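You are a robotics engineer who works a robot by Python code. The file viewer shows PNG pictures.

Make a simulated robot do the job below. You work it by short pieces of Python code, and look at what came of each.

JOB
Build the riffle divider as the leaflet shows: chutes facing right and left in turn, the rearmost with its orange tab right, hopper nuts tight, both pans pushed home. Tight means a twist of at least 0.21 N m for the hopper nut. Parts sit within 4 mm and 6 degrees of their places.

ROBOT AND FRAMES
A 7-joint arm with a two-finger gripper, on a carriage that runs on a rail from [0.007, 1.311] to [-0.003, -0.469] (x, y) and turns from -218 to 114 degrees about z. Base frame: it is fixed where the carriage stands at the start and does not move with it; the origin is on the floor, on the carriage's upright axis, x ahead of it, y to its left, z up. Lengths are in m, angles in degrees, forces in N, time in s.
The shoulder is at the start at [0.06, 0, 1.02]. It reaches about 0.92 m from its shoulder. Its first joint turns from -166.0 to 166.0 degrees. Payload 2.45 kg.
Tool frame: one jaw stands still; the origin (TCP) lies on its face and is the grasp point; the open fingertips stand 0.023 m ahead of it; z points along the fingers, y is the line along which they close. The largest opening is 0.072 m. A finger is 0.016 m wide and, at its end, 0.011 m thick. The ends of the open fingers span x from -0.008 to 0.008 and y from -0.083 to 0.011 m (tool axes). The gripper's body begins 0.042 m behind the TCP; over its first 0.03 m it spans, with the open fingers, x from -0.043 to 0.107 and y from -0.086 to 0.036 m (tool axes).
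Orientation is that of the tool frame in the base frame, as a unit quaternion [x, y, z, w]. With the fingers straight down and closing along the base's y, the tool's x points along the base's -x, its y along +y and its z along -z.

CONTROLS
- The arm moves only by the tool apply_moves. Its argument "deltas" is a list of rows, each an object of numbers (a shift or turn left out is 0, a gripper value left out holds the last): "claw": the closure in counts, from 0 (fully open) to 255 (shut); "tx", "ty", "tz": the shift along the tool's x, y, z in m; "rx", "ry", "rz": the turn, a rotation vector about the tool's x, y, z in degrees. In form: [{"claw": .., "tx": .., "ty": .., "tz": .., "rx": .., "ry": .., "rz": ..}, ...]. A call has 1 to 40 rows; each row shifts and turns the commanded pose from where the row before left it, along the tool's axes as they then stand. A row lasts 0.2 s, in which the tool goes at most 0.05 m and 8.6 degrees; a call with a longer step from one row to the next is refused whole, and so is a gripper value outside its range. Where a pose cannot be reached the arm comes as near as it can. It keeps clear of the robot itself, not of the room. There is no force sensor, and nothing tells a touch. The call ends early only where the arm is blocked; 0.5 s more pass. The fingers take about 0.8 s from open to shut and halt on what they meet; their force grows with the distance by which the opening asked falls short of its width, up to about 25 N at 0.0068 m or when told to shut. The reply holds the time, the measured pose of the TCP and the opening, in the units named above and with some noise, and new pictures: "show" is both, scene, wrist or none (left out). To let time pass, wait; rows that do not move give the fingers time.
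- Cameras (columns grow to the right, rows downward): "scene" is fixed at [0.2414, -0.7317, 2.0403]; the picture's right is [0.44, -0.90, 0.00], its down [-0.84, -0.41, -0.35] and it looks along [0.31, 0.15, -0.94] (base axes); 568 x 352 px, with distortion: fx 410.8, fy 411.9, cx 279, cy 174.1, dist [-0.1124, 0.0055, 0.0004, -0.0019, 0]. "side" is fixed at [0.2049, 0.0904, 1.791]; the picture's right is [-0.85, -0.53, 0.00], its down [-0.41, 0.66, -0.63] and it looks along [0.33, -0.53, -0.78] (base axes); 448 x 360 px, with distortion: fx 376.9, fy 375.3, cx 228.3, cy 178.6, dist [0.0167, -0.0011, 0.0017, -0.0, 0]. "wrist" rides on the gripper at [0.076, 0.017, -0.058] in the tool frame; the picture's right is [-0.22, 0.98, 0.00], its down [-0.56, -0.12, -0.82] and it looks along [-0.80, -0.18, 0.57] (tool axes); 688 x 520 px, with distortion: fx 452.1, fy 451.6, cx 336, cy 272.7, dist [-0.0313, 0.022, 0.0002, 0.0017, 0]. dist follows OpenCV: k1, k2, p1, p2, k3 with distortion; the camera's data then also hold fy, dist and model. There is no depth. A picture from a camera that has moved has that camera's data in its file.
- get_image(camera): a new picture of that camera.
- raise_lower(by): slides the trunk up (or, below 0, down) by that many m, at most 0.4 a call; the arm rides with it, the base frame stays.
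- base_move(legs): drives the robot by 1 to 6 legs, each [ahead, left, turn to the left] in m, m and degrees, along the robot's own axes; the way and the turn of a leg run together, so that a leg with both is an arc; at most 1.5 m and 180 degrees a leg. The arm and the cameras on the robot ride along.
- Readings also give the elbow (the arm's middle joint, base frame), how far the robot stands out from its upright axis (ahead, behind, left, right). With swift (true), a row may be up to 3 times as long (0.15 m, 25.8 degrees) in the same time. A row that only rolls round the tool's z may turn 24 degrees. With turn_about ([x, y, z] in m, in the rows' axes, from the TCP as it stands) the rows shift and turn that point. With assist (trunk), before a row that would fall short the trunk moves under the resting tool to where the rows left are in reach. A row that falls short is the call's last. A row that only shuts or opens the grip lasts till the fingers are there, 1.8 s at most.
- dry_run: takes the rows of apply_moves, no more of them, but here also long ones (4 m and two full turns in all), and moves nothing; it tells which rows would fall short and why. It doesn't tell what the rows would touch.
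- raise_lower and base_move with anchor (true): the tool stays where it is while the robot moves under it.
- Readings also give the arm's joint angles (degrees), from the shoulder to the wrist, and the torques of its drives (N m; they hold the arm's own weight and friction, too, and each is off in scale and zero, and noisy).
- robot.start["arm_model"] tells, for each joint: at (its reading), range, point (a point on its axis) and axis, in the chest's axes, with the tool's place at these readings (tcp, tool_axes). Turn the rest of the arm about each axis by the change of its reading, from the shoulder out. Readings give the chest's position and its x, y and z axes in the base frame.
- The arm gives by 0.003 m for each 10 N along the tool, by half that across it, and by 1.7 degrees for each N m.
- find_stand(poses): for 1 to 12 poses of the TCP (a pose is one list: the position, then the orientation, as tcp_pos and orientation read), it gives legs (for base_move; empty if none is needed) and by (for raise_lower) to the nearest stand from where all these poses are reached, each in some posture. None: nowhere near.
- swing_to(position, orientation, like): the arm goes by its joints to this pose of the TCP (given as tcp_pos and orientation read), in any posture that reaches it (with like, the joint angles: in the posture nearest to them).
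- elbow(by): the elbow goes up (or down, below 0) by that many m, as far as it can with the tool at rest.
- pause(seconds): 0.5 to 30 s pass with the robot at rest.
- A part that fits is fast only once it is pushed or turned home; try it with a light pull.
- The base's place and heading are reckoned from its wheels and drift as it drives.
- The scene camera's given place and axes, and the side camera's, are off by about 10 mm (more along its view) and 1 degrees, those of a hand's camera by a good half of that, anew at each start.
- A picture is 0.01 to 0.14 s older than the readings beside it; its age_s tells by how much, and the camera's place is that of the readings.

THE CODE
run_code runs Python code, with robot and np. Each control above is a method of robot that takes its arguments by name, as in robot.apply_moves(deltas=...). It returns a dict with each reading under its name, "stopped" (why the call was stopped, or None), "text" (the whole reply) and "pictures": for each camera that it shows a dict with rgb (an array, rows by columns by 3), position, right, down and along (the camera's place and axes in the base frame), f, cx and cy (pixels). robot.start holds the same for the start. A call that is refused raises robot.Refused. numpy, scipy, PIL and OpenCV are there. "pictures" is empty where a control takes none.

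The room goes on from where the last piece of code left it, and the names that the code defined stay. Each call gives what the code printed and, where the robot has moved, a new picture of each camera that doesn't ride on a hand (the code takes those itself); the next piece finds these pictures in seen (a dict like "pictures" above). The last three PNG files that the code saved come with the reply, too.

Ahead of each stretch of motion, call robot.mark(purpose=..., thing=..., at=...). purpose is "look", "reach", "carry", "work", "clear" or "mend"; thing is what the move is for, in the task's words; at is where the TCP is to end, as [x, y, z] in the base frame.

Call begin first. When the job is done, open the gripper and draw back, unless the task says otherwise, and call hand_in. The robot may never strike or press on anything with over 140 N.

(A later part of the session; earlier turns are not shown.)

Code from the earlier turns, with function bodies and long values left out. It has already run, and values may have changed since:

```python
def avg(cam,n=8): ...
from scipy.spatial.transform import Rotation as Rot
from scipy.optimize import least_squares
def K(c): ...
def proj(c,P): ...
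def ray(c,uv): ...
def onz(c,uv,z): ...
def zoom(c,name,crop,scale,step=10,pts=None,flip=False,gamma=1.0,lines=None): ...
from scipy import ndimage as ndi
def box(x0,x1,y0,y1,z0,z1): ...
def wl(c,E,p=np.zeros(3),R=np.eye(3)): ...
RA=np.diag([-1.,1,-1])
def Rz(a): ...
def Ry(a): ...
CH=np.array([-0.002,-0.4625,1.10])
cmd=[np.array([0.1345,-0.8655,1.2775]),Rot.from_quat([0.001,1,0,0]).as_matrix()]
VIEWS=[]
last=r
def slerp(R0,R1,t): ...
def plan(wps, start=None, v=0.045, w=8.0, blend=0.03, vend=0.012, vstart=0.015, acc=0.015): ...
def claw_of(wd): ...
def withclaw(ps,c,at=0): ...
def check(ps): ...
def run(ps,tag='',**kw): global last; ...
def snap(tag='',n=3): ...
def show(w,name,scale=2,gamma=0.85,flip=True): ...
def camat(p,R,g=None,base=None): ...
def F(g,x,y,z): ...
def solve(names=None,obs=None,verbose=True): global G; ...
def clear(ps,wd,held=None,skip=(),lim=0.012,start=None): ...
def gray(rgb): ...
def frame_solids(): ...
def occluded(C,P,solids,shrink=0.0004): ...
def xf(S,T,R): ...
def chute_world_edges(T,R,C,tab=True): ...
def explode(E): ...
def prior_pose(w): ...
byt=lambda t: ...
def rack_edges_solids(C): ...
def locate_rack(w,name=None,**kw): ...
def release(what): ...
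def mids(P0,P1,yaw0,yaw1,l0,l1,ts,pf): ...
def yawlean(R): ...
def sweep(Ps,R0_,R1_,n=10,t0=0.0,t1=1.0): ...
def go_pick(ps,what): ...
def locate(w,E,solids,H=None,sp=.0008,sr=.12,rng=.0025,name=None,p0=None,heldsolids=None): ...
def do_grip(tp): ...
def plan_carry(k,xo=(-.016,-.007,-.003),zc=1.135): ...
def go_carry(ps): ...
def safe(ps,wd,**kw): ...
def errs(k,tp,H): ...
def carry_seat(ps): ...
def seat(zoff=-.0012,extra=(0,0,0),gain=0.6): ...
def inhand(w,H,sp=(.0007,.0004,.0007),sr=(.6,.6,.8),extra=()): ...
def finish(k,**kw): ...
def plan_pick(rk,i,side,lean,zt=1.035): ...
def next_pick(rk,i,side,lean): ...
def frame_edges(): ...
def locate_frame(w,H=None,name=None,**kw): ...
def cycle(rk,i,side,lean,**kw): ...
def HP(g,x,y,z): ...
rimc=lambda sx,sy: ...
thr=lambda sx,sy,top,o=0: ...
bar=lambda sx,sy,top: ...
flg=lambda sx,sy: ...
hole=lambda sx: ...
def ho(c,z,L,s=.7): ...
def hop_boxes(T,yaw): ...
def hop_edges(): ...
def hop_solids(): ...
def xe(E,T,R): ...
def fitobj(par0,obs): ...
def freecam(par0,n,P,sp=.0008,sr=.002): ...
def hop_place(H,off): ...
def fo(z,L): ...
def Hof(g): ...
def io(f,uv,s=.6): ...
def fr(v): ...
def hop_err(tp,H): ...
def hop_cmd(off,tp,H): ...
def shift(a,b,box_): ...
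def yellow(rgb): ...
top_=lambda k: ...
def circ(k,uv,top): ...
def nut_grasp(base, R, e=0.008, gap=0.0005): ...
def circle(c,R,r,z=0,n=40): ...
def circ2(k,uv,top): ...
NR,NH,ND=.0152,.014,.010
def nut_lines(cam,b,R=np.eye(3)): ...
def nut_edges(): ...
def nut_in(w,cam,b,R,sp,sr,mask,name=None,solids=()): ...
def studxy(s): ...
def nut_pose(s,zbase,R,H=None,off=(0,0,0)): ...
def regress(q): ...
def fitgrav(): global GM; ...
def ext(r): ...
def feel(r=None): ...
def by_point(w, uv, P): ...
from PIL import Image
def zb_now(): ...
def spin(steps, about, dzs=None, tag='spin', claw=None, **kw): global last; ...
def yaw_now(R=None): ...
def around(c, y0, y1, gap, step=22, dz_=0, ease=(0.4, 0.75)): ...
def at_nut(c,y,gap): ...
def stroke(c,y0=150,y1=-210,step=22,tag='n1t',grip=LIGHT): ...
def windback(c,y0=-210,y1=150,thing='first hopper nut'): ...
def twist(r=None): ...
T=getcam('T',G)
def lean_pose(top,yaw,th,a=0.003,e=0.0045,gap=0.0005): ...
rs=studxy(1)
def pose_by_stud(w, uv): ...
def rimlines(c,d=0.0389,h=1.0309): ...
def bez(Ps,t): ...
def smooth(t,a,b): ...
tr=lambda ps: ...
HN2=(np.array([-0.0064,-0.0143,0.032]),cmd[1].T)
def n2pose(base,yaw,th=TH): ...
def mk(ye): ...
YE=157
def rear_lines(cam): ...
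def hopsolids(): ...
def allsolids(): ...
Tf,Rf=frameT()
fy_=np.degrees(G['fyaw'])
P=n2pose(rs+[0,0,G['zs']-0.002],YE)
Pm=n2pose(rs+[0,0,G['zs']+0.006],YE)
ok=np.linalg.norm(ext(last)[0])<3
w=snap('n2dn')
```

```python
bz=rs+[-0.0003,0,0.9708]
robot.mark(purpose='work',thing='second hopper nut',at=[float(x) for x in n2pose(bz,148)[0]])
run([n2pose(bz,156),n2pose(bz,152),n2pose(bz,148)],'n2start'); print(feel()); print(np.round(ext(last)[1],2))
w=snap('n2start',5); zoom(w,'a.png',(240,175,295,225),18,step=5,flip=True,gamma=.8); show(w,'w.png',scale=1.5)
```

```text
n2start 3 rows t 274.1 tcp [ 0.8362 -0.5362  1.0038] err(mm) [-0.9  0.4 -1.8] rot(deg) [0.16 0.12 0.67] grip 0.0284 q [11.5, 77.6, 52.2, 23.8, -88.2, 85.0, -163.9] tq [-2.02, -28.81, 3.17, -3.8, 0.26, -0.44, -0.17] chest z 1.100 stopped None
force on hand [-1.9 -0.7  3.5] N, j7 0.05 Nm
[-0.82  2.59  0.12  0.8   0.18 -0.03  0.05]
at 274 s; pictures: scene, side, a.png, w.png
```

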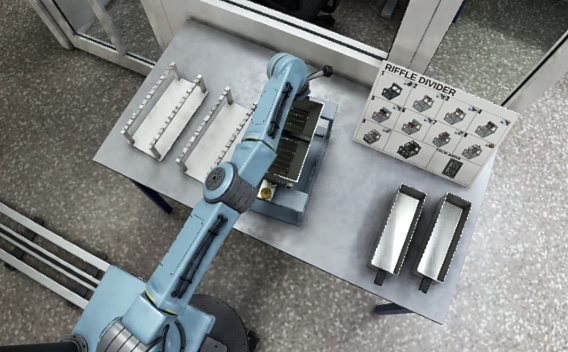

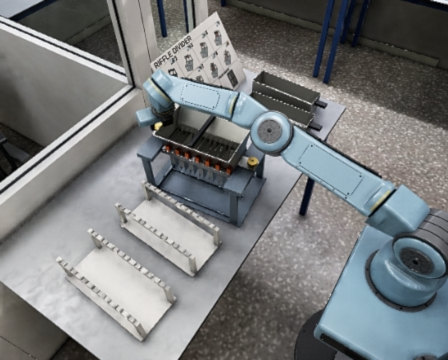

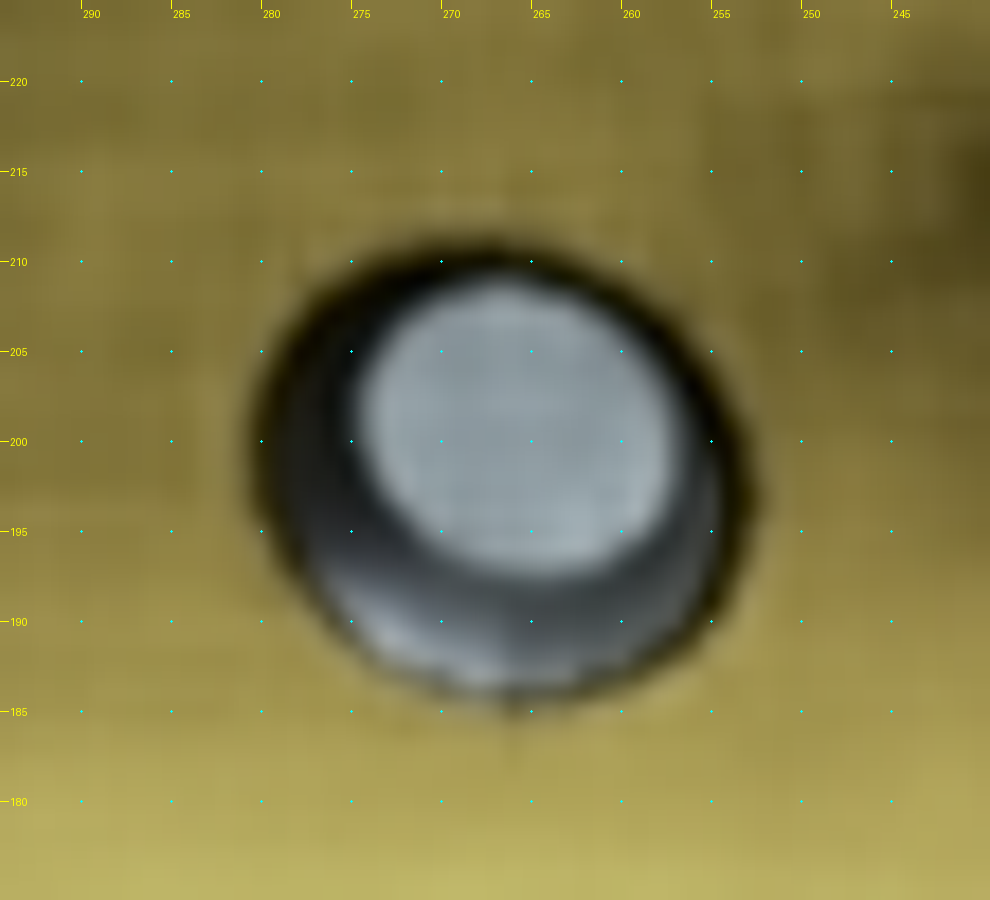

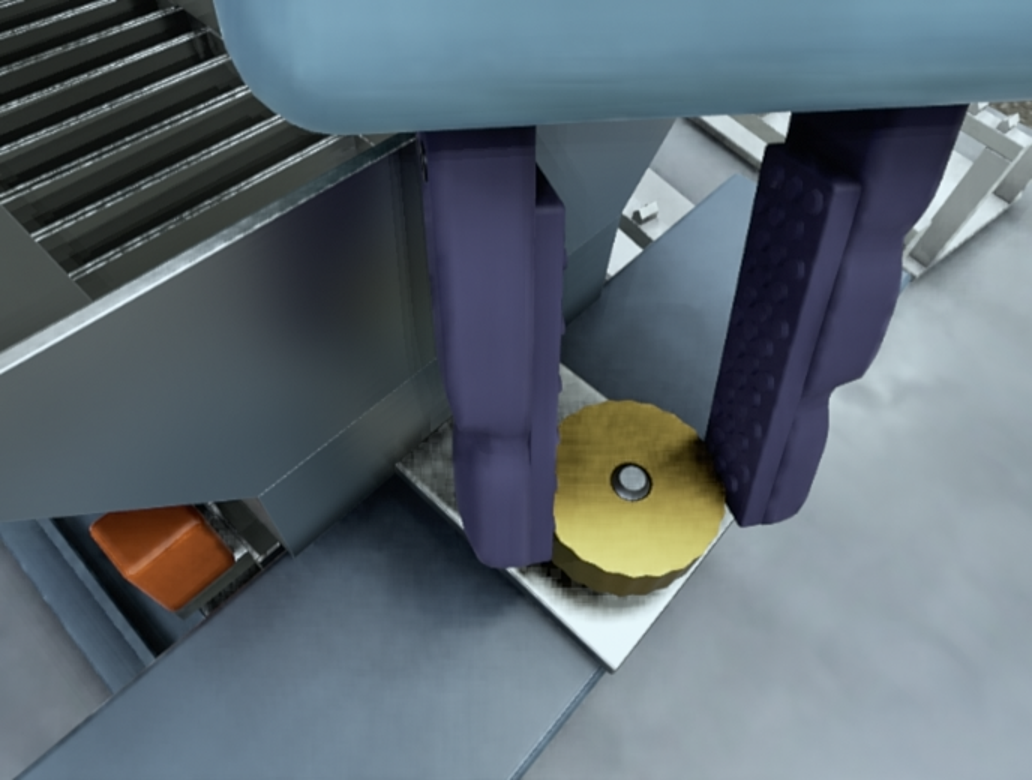

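```python
OFF=np.array([0.0,-0.0007,-0.0032])
ux,uy=Rf[:,0],Rf[:,1]
RO=Rz(fy_)@Ry(-3.5)@Rz(90)@RA; print(np.round(RO,3))
TIP=np.array([0,-0.0775,0.023]); EDGE=np.array([0,-0.072,0.023])
def orbit_xy(s):
    # the fingertip's centre round the stud, clockwise from the far side; s in turns
    hx0,hx1,hy,m=0.0055,0.008,0.008,0.0055
    pts=[]
    for cx,cy,a0 in((hx1,-hy,0),(-hx0,-hy,-90),(-hx0,hy,-180),(hx1,hy,-270)):
        for a in np.radians(np.linspace(a0,a0-90,10)): pts.append((cx*1+m*np.cos(a)-0*cx,cy+m*np.sin(a)))
    pts=np.array([(hx1+m,0)]+pts+[(hx1+m,0)]); L=np.r_[0,np.cumsum(np.linalg.norm(np.diff(pts,axis=0),axis=1))]
    t=(s%1)*L[-1]; return np.array([np.interp(t,L,pts[:,0]),np.interp(t,L,pts[:,1])])
def opose(s,z):
    x,y=orbit_xy(s); c=rs+ux*x+uy*y; p=c-RO@TIP; p[2]=z-(RO@EDGE)[2]; return p-OFF,RO
ZT0=G['zs']-0.00118; ZT1=G['zs']-0.0054
for z in (ZT0,ZT1-0.002):
    o=[opose(s,z) for s in np.linspace(0,1,17)]; print(clear(tr(o),0.072,skip=('hopfl',),start=tr(o)[0],lim=0.03))
P0=(cmd[0].copy(),cmd[1].copy())
Pa=(P0[0]-uy*0.0017+[0.0003,0,0.001],P0[1])
Pb=(Pa[0]+[-0.001,0,0.020],P0[1])
Ph=opose(0,ZT0+0.010)
Pc=(Pa[0]+[-0.012,0.0,0.066],slerp(P0[1],RO,0.12))
Pd=(Ph[0]+[0.004,0,0.068],slerp(P0[1],RO,0.85))
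Pe=(Ph[0]+[0,0,0.025],RO)
tps=plan([Pb+(0.01,),Pc+(0.02,),Pd+(0.02,),Pe+(0.01,),Ph],start=Pa,v=0.03,w=8.3,vstart=0.006,vend=0.006,acc=0.008)
print(len(tps)); 
for wd in (0.036,0.072): print(wd,clear(tr(tps),wd,start=tr([Pa])[0],lim=0.02))
print(check([Pa]+tps+[opose(s,ZT0-0.005) for s in np.linspace(0,1,17)]))
print([np.round((e[0]+OFF+e[1]@[0,0,.023]-Tf)@Rf,3).tolist() for e in tps])
```

```text
[[ 0.101 -0.993  0.061]
 [-0.995 -0.101  0.006]
 [-0.    -0.061 -0.998]]
reach 0.725; mov-stud1 1.4@10, cam-hopside-1 11.5@0, housing-hopside-1 14.7@5, housing-hopside1 14.8@13, housing-hopend1 15.4@0, mov-hopend1 18.0@9, fix-bodyk2 18.4@3, fix-bodyk3 18.4@6
reach 0.725; mov-stud1 1.4@10, cam-hopside-1 5.3@0, housing-hopend1 9.2@1, housing-hopside-1 10.4@5, housing-hopside1 10.5@13, fix-bodyk2 12.2@3, fix-bodyk3 12.2@6, fix-bodyk1 12.2@0
12
0.036 reach 0.738; fix-hopend1 1.7@0, mov-hopend1 7.0@11, housing-hopend1 7.8@0, fix-stud1 11.5@0, wrist-hopside1 11.9@0, wrist-hopend1 14.7@0, mov-stud1 15.7@11, fix-hopfl1 17.9@0
0.072 reach 0.738; fix-hopend1 1.7@0, housing-hopend1 7.8@0, mov-stud1 10.1@11, fix-stud1 11.5@0, wrist-hopside1 11.9@0, wrist-hopend1 14.7@0, fix-hopfl1 17.9@0
would fall short: row 7 (row 7: the arm is stretched; short by 0.006 m and 8.0 degrees; another posture of the arm reaches the last pose; with assist the robot looks for a place from which the rows are in reach)
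[[0.153, -0.015, 0.99], [0.152, -0.014, 1.005], [0.146, -0.014, 1.028], [0.137, -0.012, 1.048], [0.128, -0.01, 1.051], [0.12, -0.008, 1.053], [0.112, -0.005, 1.055], [0.104, -0.003, 1.057], [0.099, -0.001, 1.038], [0.097, -0.0, 1.015], [0.096, 0.0, 0.999], [0.096, 0.0, 0.991]]
at 274 s; pictures: scene, side
```

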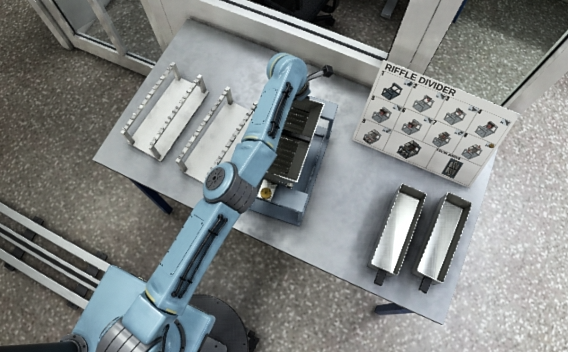

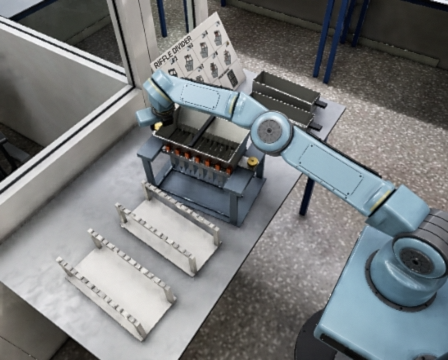

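```python
SH=CH+[.06,0,0]
def reach(P): return np.linalg.norm(P[0]+OFF-P[1][:,2]*.1816-SH)
def clamp(ps,lim=0.729):
    out=[]
    for e in ps:
        p=e[0].copy()
        while reach((p,e[1]))>lim: p=p-0.0005*np.array([1,-0.08,0])
        out.append((p,)+tuple(e[1:]))
    return out
Pc=(Pa[0]+[-0.020,0.0,0.064],slerp(P0[1],RO,0.10))
Pd=(Ph[0]+[-0.004,0,0.066],slerp(P0[1],RO,0.8))
Pe=(Ph[0]+[-0.001,0,0.025],RO)
Pb=(Pa[0]+[-0.003,0,0.020],P0[1])
tps=clamp(plan([Pb+(0.01,),Pc+(0.02,),Pd+(0.02,),Pe+(0.01,),Ph],start=Pa,v=0.03,w=8.3,vstart=0.006,vend=0.006,acc=0.008),0.7295)
print(len(tps),reach(Pa),np.round([reach(e) for e in tps],3))
for wd in (0.04,0.072): print(wd,clear(tr(tps),wd,start=tr([Pa])[0],lim=0.02))
print(check([Pa]+tps+[opose(s,ZT0-0.005) for s in np.linspace(0,1,17)]))
print([np.round((e[0]+OFF+e[1]@[0,0,.023]-Tf)@Rf,3).tolist() for e in tps])
```

```text
12 0.7306452852237497 [0.729 0.729 0.727 0.726 0.727 0.728 0.728 0.727 0.727 0.728 0.726 0.726]
0.04 reach 0.729; fix-hopend1 1.1@0, housing-hopend1 7.6@0, mov-hopend1 11.0@11, wrist-hopside1 11.8@0, fix-stud1 12.0@0, mov-stud1 12.5@11, wrist-hopend1 14.9@0, fix-hopfl1 17.8@0
0.072 reach 0.729; fix-hopend1 1.1@0, housing-hopend1 7.6@0, mov-stud1 10.1@11, wrist-hopside1 11.8@0, fix-stud1 12.0@0, wrist-hopend1 14.9@0, fix-hopfl1 17.8@0
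every row is in reach
[[0.152, -0.014, 0.99], [0.149, -0.014, 1.005], [0.141, -0.013, 1.026], [0.129, -0.011, 1.046], [0.12, -0.009, 1.049], [0.112, -0.007, 1.051], [0.104, -0.004, 1.054], [0.096, -0.002, 1.055], [0.094, -0.0, 1.037], [0.095, 0.0, 1.014], [0.096, 0.0, 0.999], [0.096, 0.0, 0.991]]
at 274 s; pictures: scene, side
```

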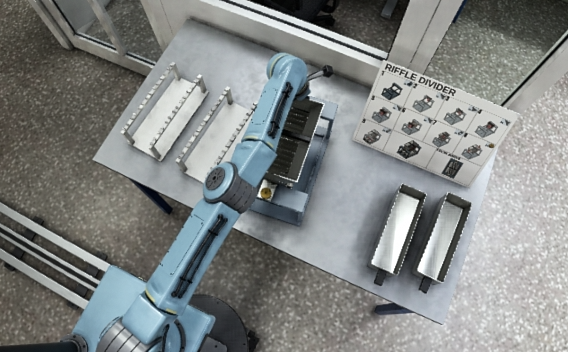

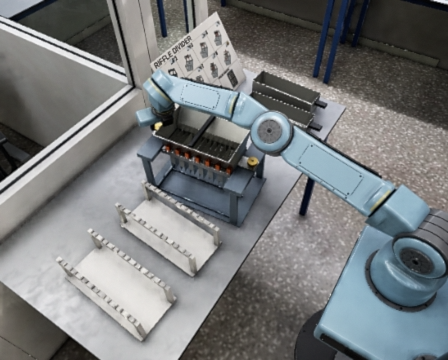

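```python
robot.mark(purpose='clear',thing='second hopper nut',at=[float(x) for x in Pa[0]])
run([(cmd[0],cmd[1],claw_of(0.040)),Pa],'n2rel'); print(feel())
w=snap('n2rel'); zoom(w,'a.png',(160,90,380,300),4.5,step=10,flip=True,gamma=.8)
robot.mark(purpose='reach',thing='second hopper nut',at=[float(x) for x in opose(0,ZT0)[0]])
run(withclaw(tps,0,0),'n2toorbit'); print(feel()); print(np.round(ext(last)[1],2))
w=snap('n2ohov',5); show(w,'w.png',scale=1.5)
```

```text
n2rel 2 rows t 275.6 tcp [ 0.8392 -0.5406  1.0032] err(mm) [ 1.6 -2.3 -3.4] rot(deg) [ 0.19  0.19 -0.07] grip 0.0406 q [10.7, 78.3, 51.8, 21.2, -88.1, 85.9, -165.1] tq [-1.4, -30.9, 2.45, -4.09, 0.09, -0.44, -0.27] chest z 1.100 stopped None
force on hand [-0.5 -0.1  1.1] N, j7 -0.05 Nm
n2toorbit 12 rows t 278.5 tcp [ 0.7851 -0.5334  1.0132] err(mm) [ 0.5  0.5 -3.8] rot(deg) [ 0.08 -0.15 -0.1 ] grip 0.0719 q [16.7, 75.1, 56.0, 30.0, -84.6, 100.8, -119.2] tq [-1.18, -29.97, 3.97, -4.06, 0.16, -0.13, -0.32] chest z 1.104 stopped None
force on hand [ 0.  -0.   1.6] N, j7 -0.06 Nm
[ 0.02  1.21  0.09  0.3  -0.01  0.05 -0.06]
at 278 s; pictures: scene, side, a.png, w.png
```

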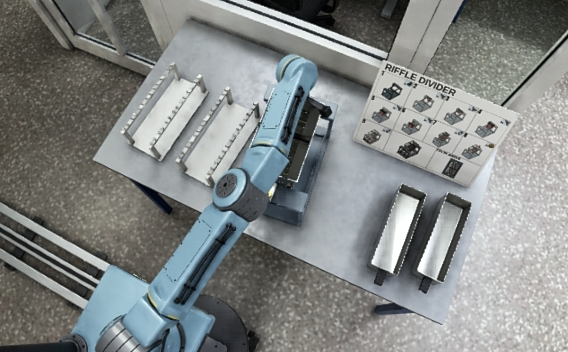

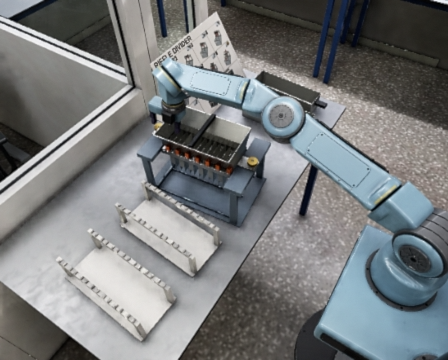

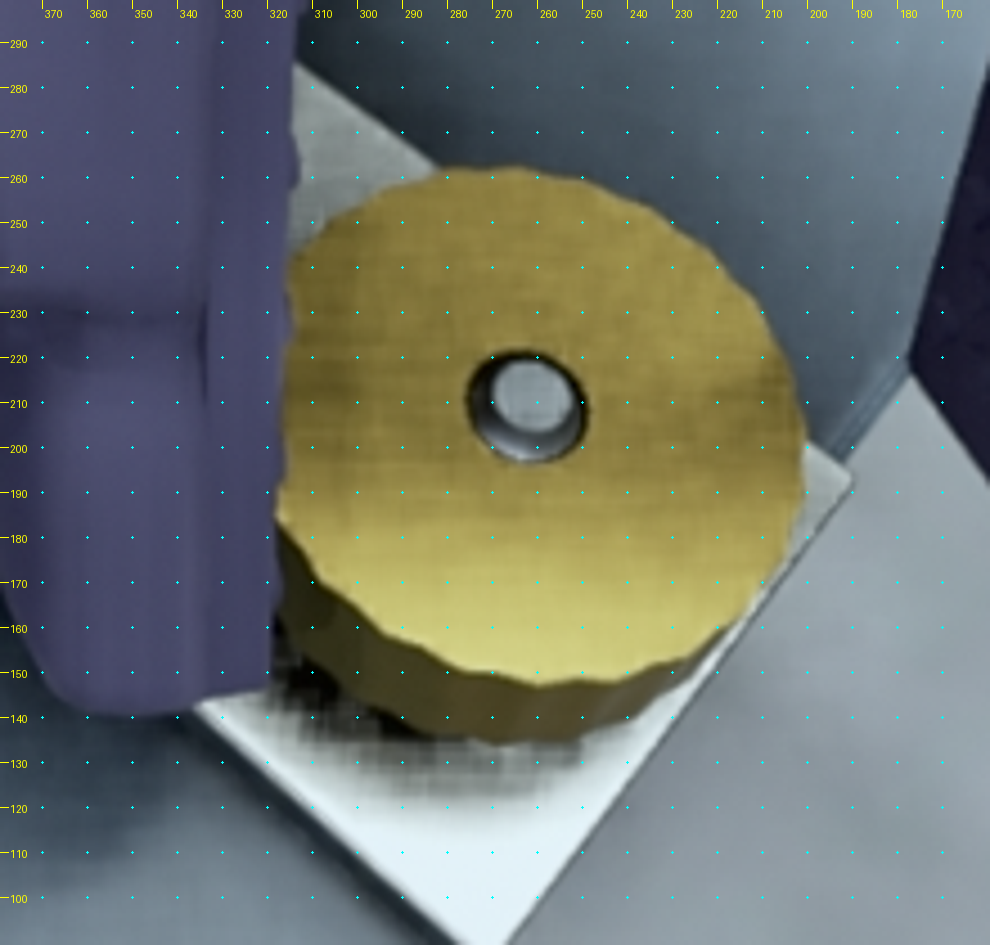

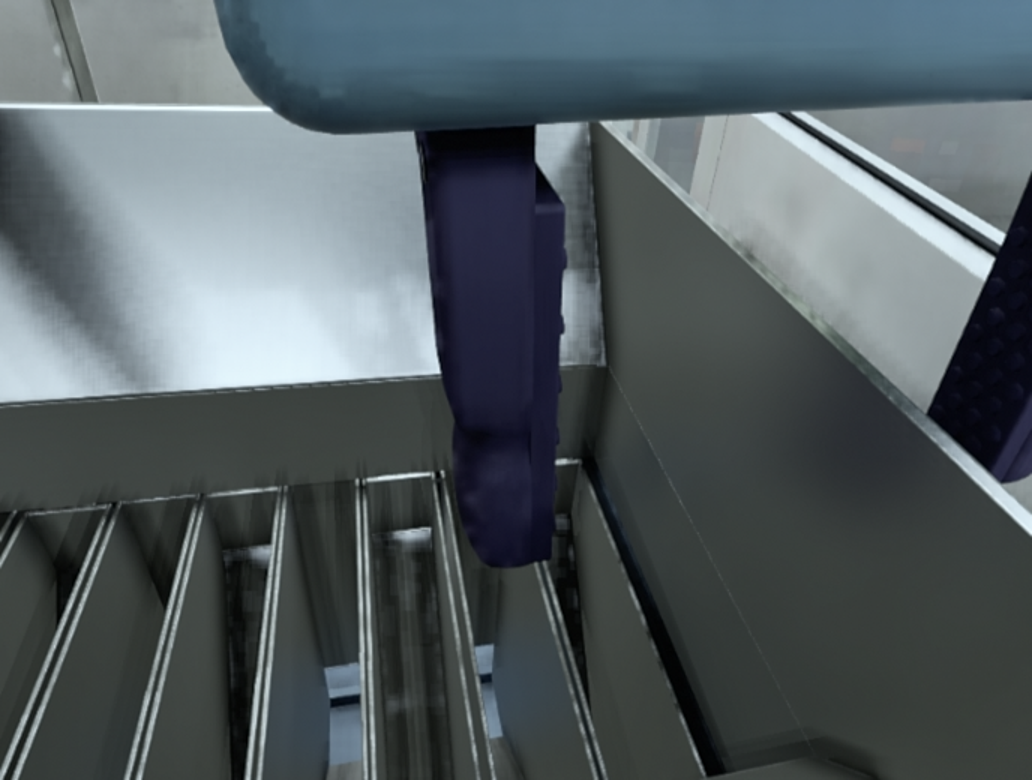

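```python
CH=np.array([-0.002,-0.4625,1.104]); SH=CH+[.06,0,0]
p,R=prior_pose(w); p=cmd[0]+OFF; cam=camat(p,R)
seg=lambda cam,a,b:proj(cam,np.array([F(G,*(np.array(a)*(1-t)+np.array(b)*t)) for t in np.linspace(0,1,15)]))
L=[seg(cam,(.123,-.03,1.032),(.123,.076,1.032)),seg(cam,(.1214,-.03,1.032),(.1214,.076,1.032)),seg(cam,(.0,.076,1.032),(.123,.076,1.032)),seg(cam,(0,.0425,.982),(.1214,.0425,.982))]
L+=wl(T,box(-.008,.008,-.083,-.072,-.03,.023))
zoom(w,'a.png',(0,0,688,520),1.6,step=0,flip=True,gamma=.8,lines=L)
pts=[(688-x/1.5-.5,520-y/1.5-.5) for x,y in[(612,122),(800,305),(1030,512)]]
print(np.round((onz(cam,pts,1.032)-Tf)@Rf,4))
```

```text
[[ 0.1246  0.0715  1.032 ]
 [ 0.1226 -0.0078  1.032 ]
 [ 0.1235 -0.0416  1.032 ]]
at 278 s; pictures: a.png
```

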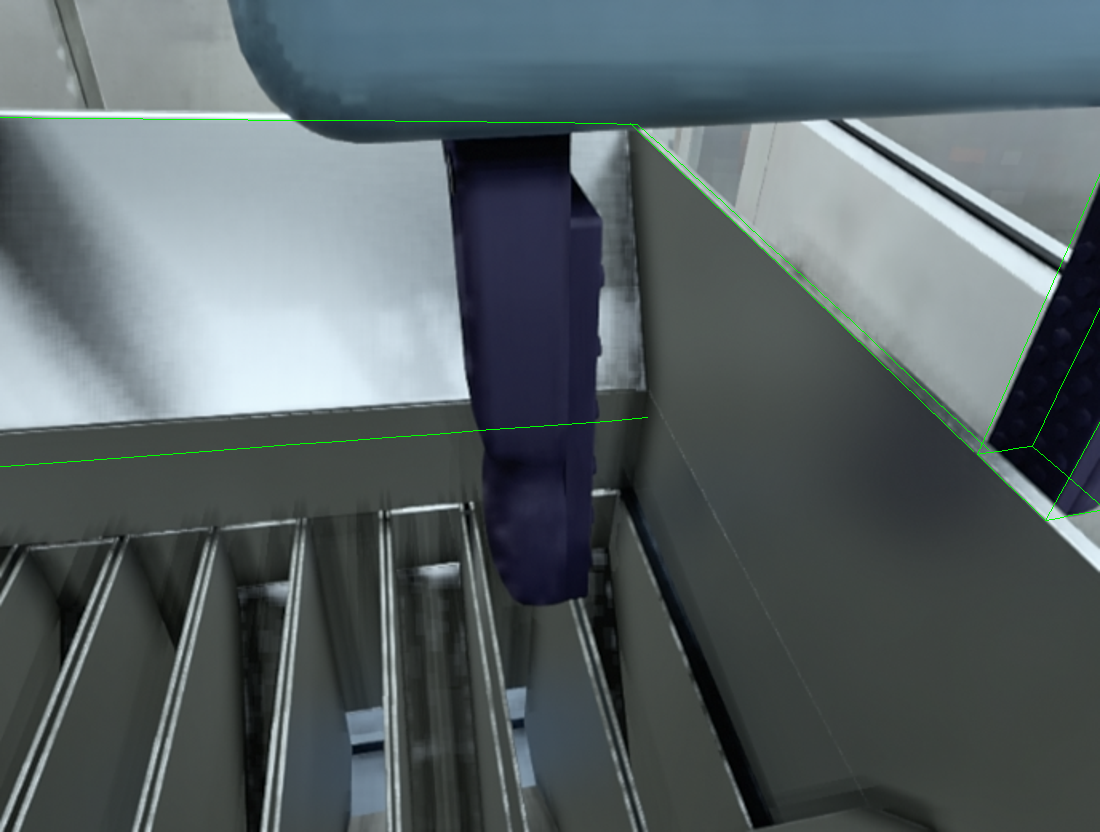

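```python
F0=ext(last)[0].copy(); D0=ext(last)[1].copy()
PR=0.004
robot.mark(purpose='work',thing='second hopper nut',at=[float(x) for x in opose(0,ZT1-PR)[0]])
run([opose(0,ZT0+0.004),opose(0,ZT0),opose(0,ZT0-0.0025),opose(0,ZT0-PR)],'n2press'); print(feel()); print(np.round(ext(last)[1],2))
w=snap('n2press')
```

```text
n2press 4 rows t 279.4 tcp [ 0.7862 -0.5338  1.0028] err(mm) [ 1.6  0.1 -0.2] rot(deg) [ 0.18 -0.71 -0.02] grip 0.0708 q [17.4, 75.6, 56.3, 31.5, -84.1, 98.4, -117.6] tq [-0.49, -25.68, 3.1, -2.83, -0.01, -0.17, -0.3] chest z 1.103 stopped None
force on hand [0.  0.8 7.5] N, j7 -0.05 Nm
[ 0.71  5.39 -0.97  1.49 -0.18  0.02 -0.05]
at 279 s; pictures: scene, side
```

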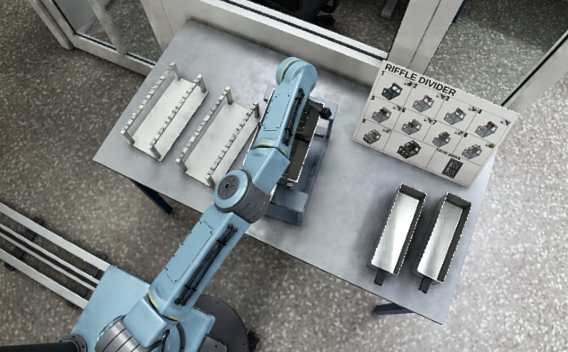

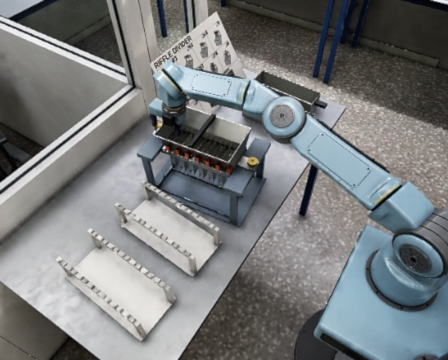

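```python
w0=w
def orbit(s0,s1,z0,z1,n):
    ss=np.linspace(s0,s1,n+1)[1:]; return [opose(s,z0+(z1-z0)*(s-s0)/(s1-s0)) for s in ss]
ps=orbit(0,2,ZT0-PR-0.001,ZT0-PR-0.003,32)
run(ps,'n2orbit'); print(feel()); print(np.round(ext(last)[1],2))
w=snap('n2orbit',5)
def vshift(a,b):
    out=[]
    for bx in [(40,200,120,280),(150,330,260,420),(480,245,640,285),(430,120,560,200)]:
        try: out.append(np.round(shift(a,b,bx),2))
        except Exception as e: out.append(str(e))
    return out
print(vshift(w0,w))
Image.fromarray(np.uint8(np.clip(np.stack([gray(w0['rgb']),gray(w['rgb']),gray(w['rgb'])],-1)*1.5,0,255))[::-1,::-1]).resize((1032,780)).save('a.png')
```

```text
n2orbit 32 rows t 286.2 tcp [ 0.785  -0.5326  1.0023] err(mm) [0.4 1.3 2.3] rot(deg) [ 0.35 -1.19  0.8 ] grip 0.0717 q [17.9, 75.6, 57.6, 32.5, -84.8, 97.7, -117.3] tq [1.49, -23.29, 1.88, -3.56, -0.5, 0.1, -0.11] chest z 1.100 stopped None
force on hand [ 1.6  3.7 10.1] N, j7 0.14 Nm
[ 2.69  7.69 -2.38  0.64 -0.67  0.3   0.14]
[array([ 4.96, -1.75], dtype=float32), array([ 0.56, 10.15], dtype=float32), array([ 7.81, 11.1 ], dtype=float32), array([4.87, 4.44], dtype=float32)]
at 286 s; pictures: scene, side, a.png
```

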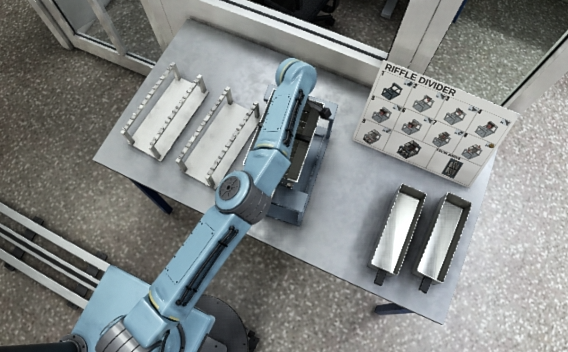

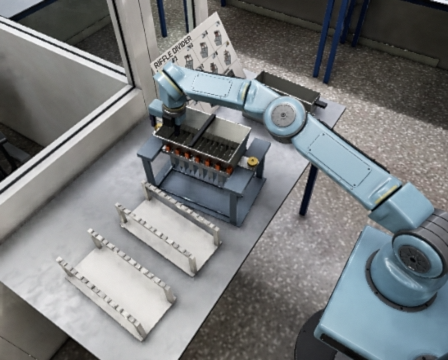

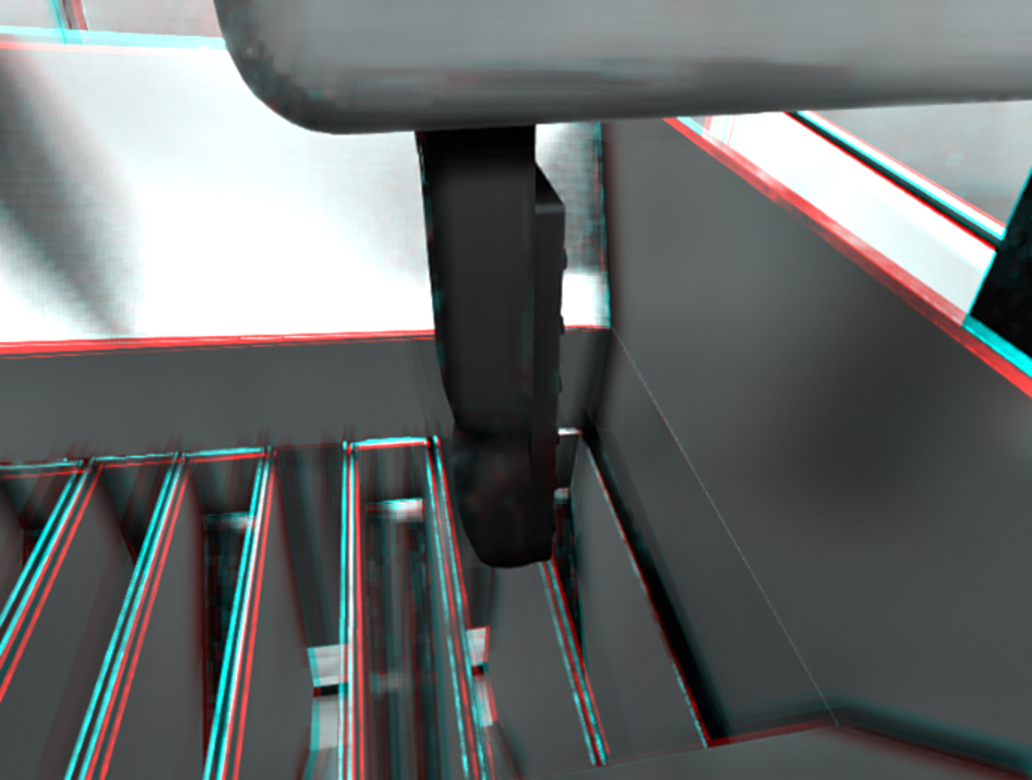

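```python
wh=[v for v in VIEWS if v['tag']=='n2ohov'][-1]
show(w,'w.png',scale=1.5,gamma=.7); show(w0,'a.png',scale=1.5,gamma=.7)
```

```text
at 286 s; pictures: w.png, a.png
```

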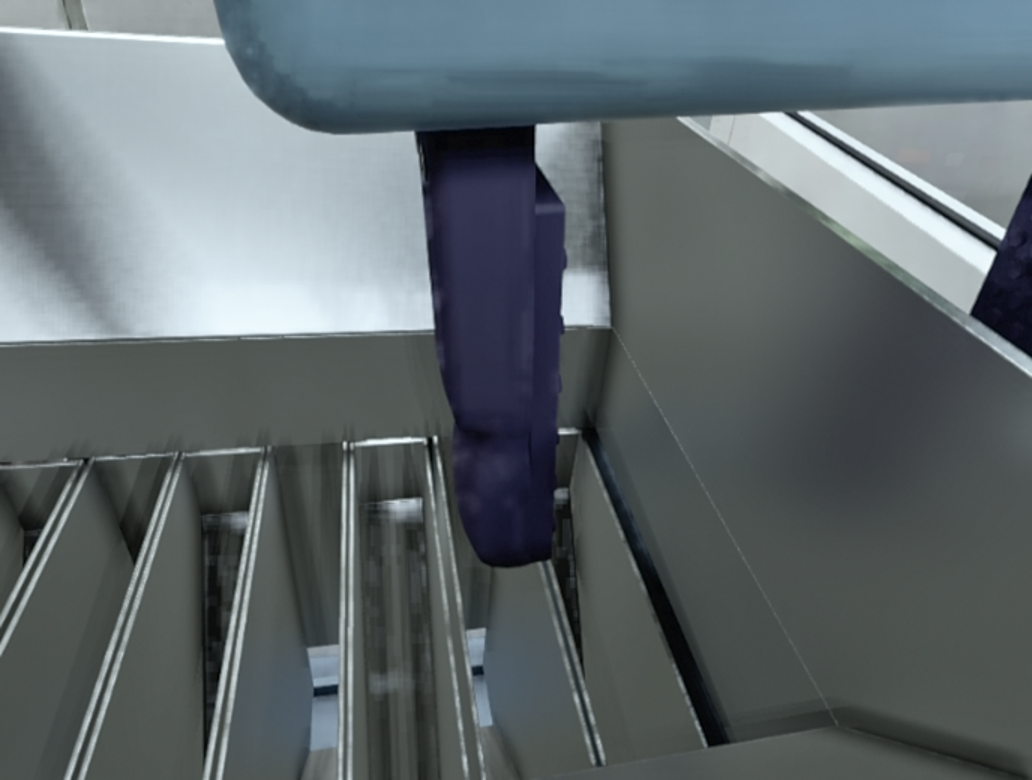

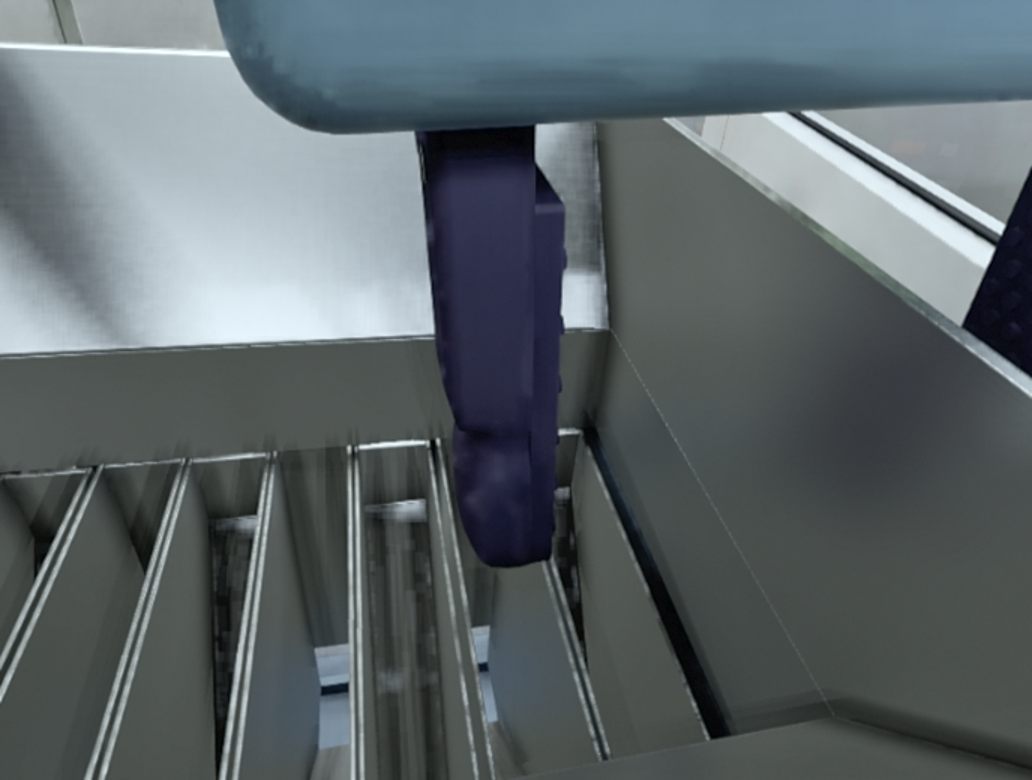

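```python
pr,Rr=w0['meas']; pr=w0['cmd'][0]+OFF+[0.0005,0,0.002]; cam0=camat(pr,Rr)
d2p=lambda x,y:(688-x/1.5-.5,520-y/1.5-.5)
def backp(uv,ax,val):
    d=ray(cam0,[uv])[0]@Rf; c=(cam0['position']-Tf)@Rf; t=(val-c[ax])/d[ax]; return Rf@(c+t*d)+Tf
ED=[((10,44),(220,51),2,1.0325),((10,353),(425,336),1,.043),((700,137),(1020,377),2,1.032),((353,465),(356,760),2,.962),((271,465),(229,760),2,.962),((184,470),(99,760),2,.962),((95,478),(15,668),2,.962),((597,140),(607,315),0,.1214),((600,766),(820,717),1,-.041),((590,450),(705,730),2,.962),((625,355),(820,694),0,.1214),((110,465),(340,448),1,.043)]
PE=[]
for a,b,ax,val in ED:
    A,B_=backp(d2p(*a),ax,val),backp(d2p(*b),ax,val)
    for t in np.linspace(0,1,8): PE.append((A+(B_-A)*t,(B_-A)/np.linalg.norm(B_-A)))
PP=np.array([e[0] for e in PE]); DD=np.array([e[1] for e in PE])
def prof(wv,cam,s):
    g=ndi.gaussian_filter(np.log(gray(wv['rgb'])+10),.7); uv=proj(cam,PP); d=proj(cam,PP+DD*1e-4)-uv; d/=np.linalg.norm(d,axis=1,keepdims=True); n=np.c_[-d[:,1],d[:,0]]
    pf=np.mean([ndi.map_coordinates(g,[uv[:,1:2]+s*n[:,1:2]+t*d[:,1:2],uv[:,0:1]+s*n[:,0:1]+t*d[:,0:1]],order=1,mode='nearest') for t in range(-4,5,2)],0)
    return np.gradient(pf,axis=1),uv,n
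def relpose(wv):
    s0=np.arange(-6,6.01,.25); G0,_,_=prof(w0,cam0,s0)
    p_=pr+wv['cmd'][0]-w0['cmd'][0]; p_=0.5*p_+0.5*(pr+wv['meas'][0]-w0['meas'][0]); R_=wv['meas'][1]; x=np.zeros(6)
    tp_=lambda x:(p_+x[:3],Rot.from_rotvec(x[3:]).as_matrix()@R_)
    for se in (9,4,2):
        s1=np.arange(-6-se,6+se+.01,.25); G1,uv,n=prof(wv,camat(*tp_(x)),s1); off=[];sc=[]
        for a,b in zip(G0,G1):
            c=np.correlate(b,a,'valid')/np.sqrt(np.correlate(b*b,np.ones_like(a),'valid')*(a@a)+1e-12); j=np.argmax(c); off.append(j*.25-se); sc.append(c[j])
        off,sc=np.array(off),np.array(sc); U=uv+off[:,None]*n; ok=sc>.8
        e=lambda x:((proj(camat(*tp_(x)),PP)-U)*n).sum(1)[ok]
        o=least_squares(lambda x:np.r_[np.sign(e(x))*np.sqrt(np.log1p((e(x)/.4)**2)),x/np.r_[[.003]*3,[.01]*3]],x,x_scale=1e-3); x=o.x
    p1,R1_=tp_(x); tip=(p1+R1_@EDGE-pr-Rr@EDGE)@Rf
    print('n',ok.sum(),'med %.2f'%np.median(abs(e(x))),'fingertip moved (mm, frame axes)',np.round(tip*1000,2),'turn',np.round(Rot.from_matrix(R1_@Rr.T).as_rotvec(degrees=True),2))
    return tip
relpose(w); relpose(wh)
```

```text
n 91 med 0.07 fingertip moved (mm, frame axes) [ 0.91  2.19 -1.  ] turn [ 0.21 -0.6   0.65]
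n 90 med 0.25 fingertip moved (mm, frame axes) [-0.86 -0.41  8.5 ] turn [ 0.19  0.48 -0.26]
at 286 s; pictures: none, as the robot has not moved
```

```python
z=ZT0-PR-0.003
ps=orbit(2,2.25,z,z-0.004,4)+orbit(2.25,4,z-0.004,z-0.0055,28); z-=0.0055
run(ps,'n2orbit'); print(feel()); print(np.round(ext(last)[1],2))
w=snap('n2orbit',5); relpose(w)
```

```text
n2orbit 32 rows t 292.9 tcp [ 0.781  -0.5294  1.0025] err(mm) [-3.6  4.5  8. ] rot(deg) [ 0.34 -1.19  0.88] grip 0.0532 q [18.5, 74.7, 56.6, 34.9, -83.0, 96.4, -115.9] tq [3.67, -19.26, 0.7, -5.94, -1.92, -3.8, 0.23] chest z 1.099 stopped None
force on hand [-20.6   7.6  19.3] N, j7 0.48 Nm
[ 4.87 11.53 -3.74 -1.61 -2.09 -3.6   0.48]
n 50 med 0.12 fingertip moved (mm, frame axes) [-4.36 -1.39 -0.61] turn [ 0.39 -0.47  1.18]
at 294 s; pictures: scene, side
```

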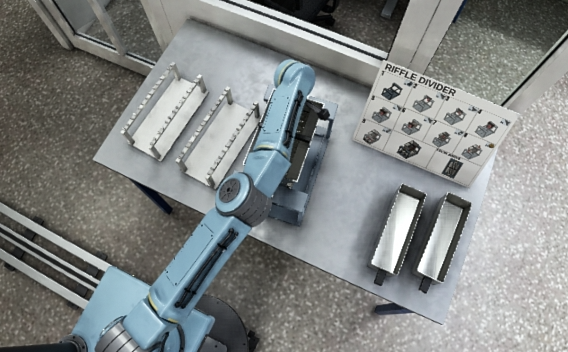

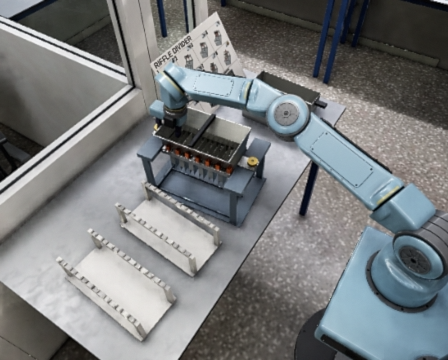

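```python
show(w,'w.png',scale=1.5,gamma=.7)
d=avg('side',8); s=avg('scene',8)
zoom(d,'d.png',(130,85,230,175),10,step=0); zoom(s,'s.png',(250,60,350,150),10,step=0)
print(last['text'])
```

```text
time: 292.9
tcp_pos: [0.781, -0.5294, 1.0025]
orientation: [0.746, -0.664, 0.026, -0.032]
grip_width: 0.0532
joint angles: [18.5, 74.7, 56.6, 34.9, -83.0, 96.4, -115.9]
joint torques: [3.67, -19.26, 0.7, -5.94, -1.92, -3.8, 0.23]
elbow: [0.4441, -0.5604, 1.1867]
joints allow a turn about the tool's z of: [290.0, -50.0]
trunk travel left (down, up): [-0.583, 0.007]
robot x, y, heading: [0.0004, -0.4593, -0.1]
stands out: [0.859, 0.228, 1.983, 0.219]
chest position: [-0.0051, -0.4614, 1.0991]
chest axes: [[1.0, -0.0021, 0.0033], [0.0021, 1.0, -0.0006], [-0.0033, 0.0007, 1.0]]
at 298 s; pictures: w.png, d.png, s.png
```

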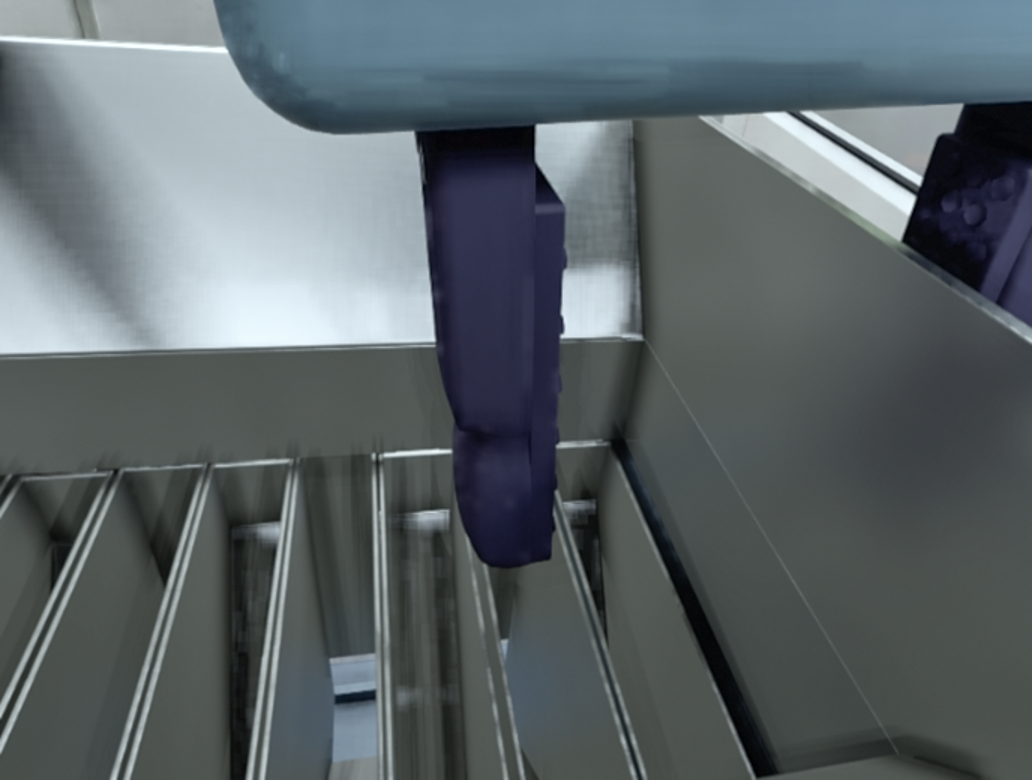

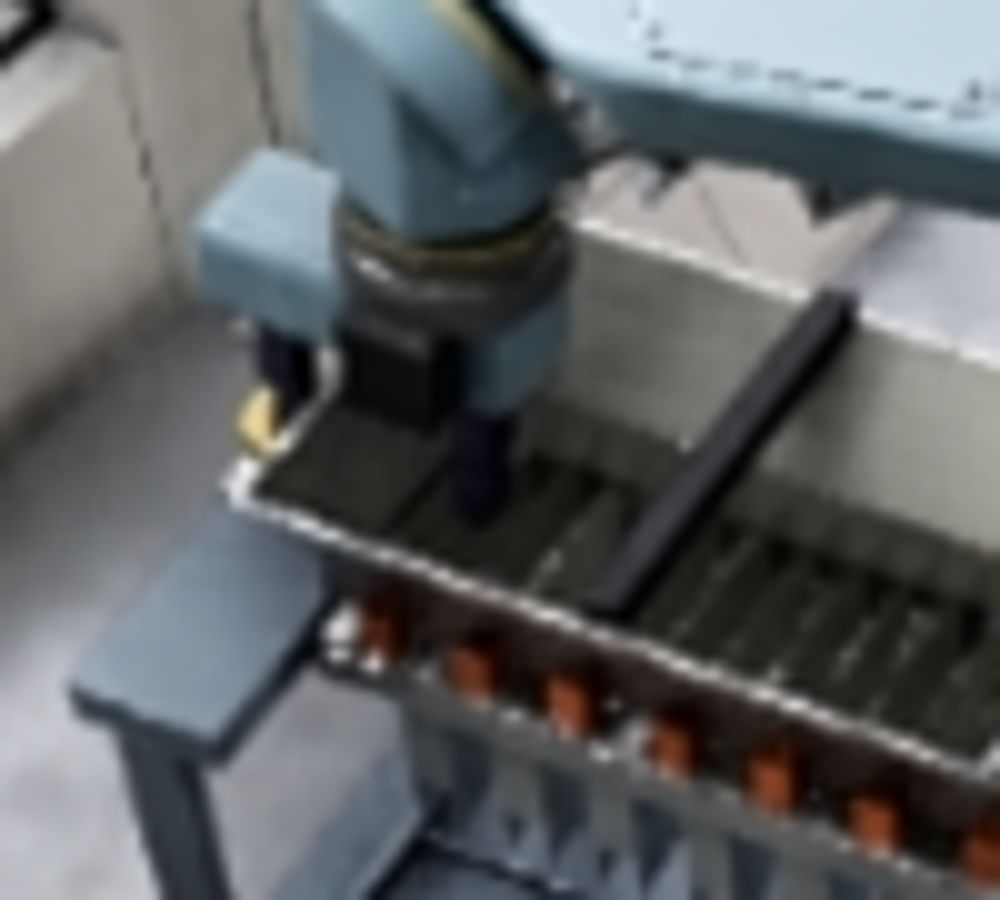

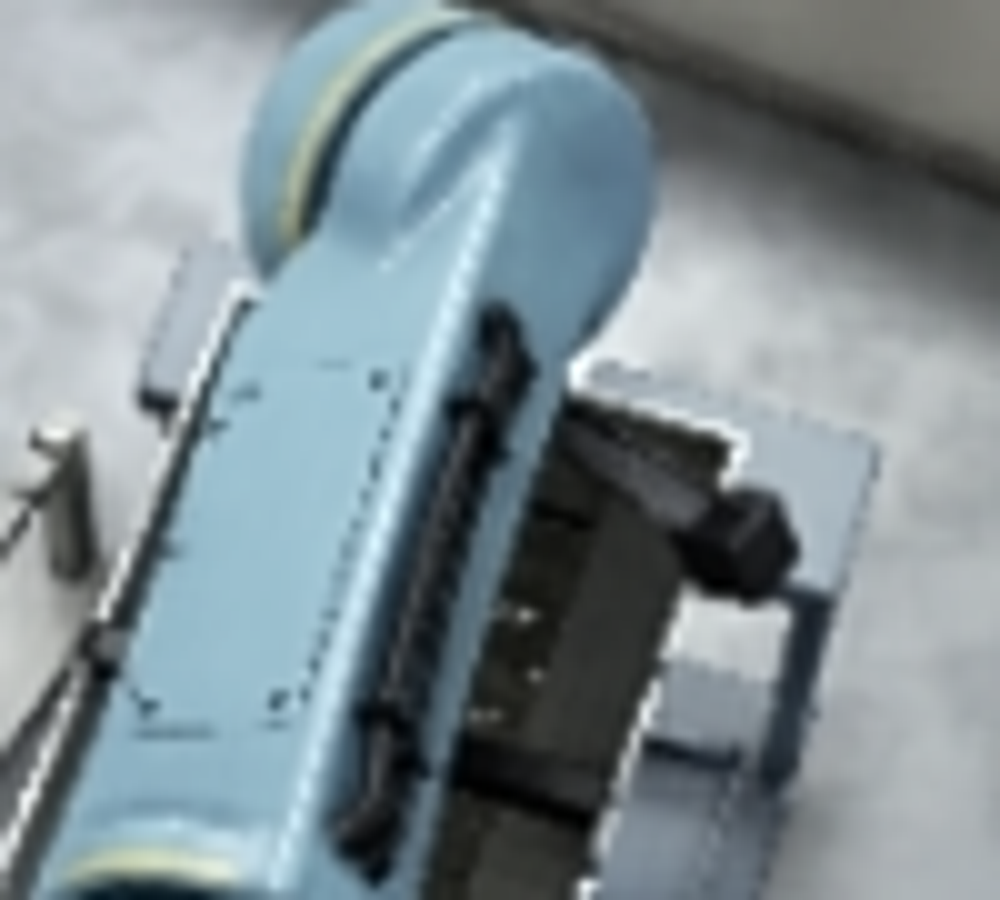

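```python
def tpose(x,y,z,R=RO):
    c=rs+ux*x+uy*y; p=c-R@TIP; p[2]=z-(R@EDGE)[2]; return p-OFF,R
ps=[tpose(0.008,0.001,z+0.002),tpose(-0.001,0.002,z+0.005),tpose(-0.010,0.002,z+0.009),tpose(-0.016,0.001,ZT0+0.002),tpose(-0.021,0,ZT0+0.004),tpose(-0.0235,0,ZT0+0.004)]
robot.mark(purpose='mend',thing='second hopper nut',at=[float(x) for x in ps[-1][0]])
run(ps,'n2ease'); print(feel()); print(np.round(ext(last)[1],2))
w=snap('n2ease',5); tip=relpose(w); print('true tip (x,y about stud; z)',np.round(np.array([0.0135,0,ZT0-0.0003])+tip+[0.0009,0.0004,0],4),'commanded',(-0.0235,0,ZT0+0.004))
show(w,'w.png',scale=1.5,gamma=.7)
```

```text
n2ease 6 rows t 300.2 tcp [ 0.7479 -0.539   1.0084] err(mm) [ 0.2 -1.4 -2.6] rot(deg) [ 0.15 -0.06  0.06] grip 0.0722 q [26.6, 70.2, 60.4, 52.5, -84.0, 92.1, -105.7] tq [-1.62, -28.12, 5.87, -4.09, 0.13, -0.09, -0.33] chest z 1.100 stopped None
force on hand [-0.2 -0.2  1.3] N, j7 -0.07 Nm
[-0.42  0.91 -0.3   0.05  0.    0.1  -0.07]
n 49 med 0.02 fingertip moved (mm, frame axes) [-36.37  -1.     3.57] turn [-0.11  0.65  0.15]
true tip (x,y about stud; z) [-0.022  -0.0006  0.9885] commanded (-0.0235, 0, np.float64(0.9892108837054012))
at 300 s; pictures: scene, side, w.png
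```

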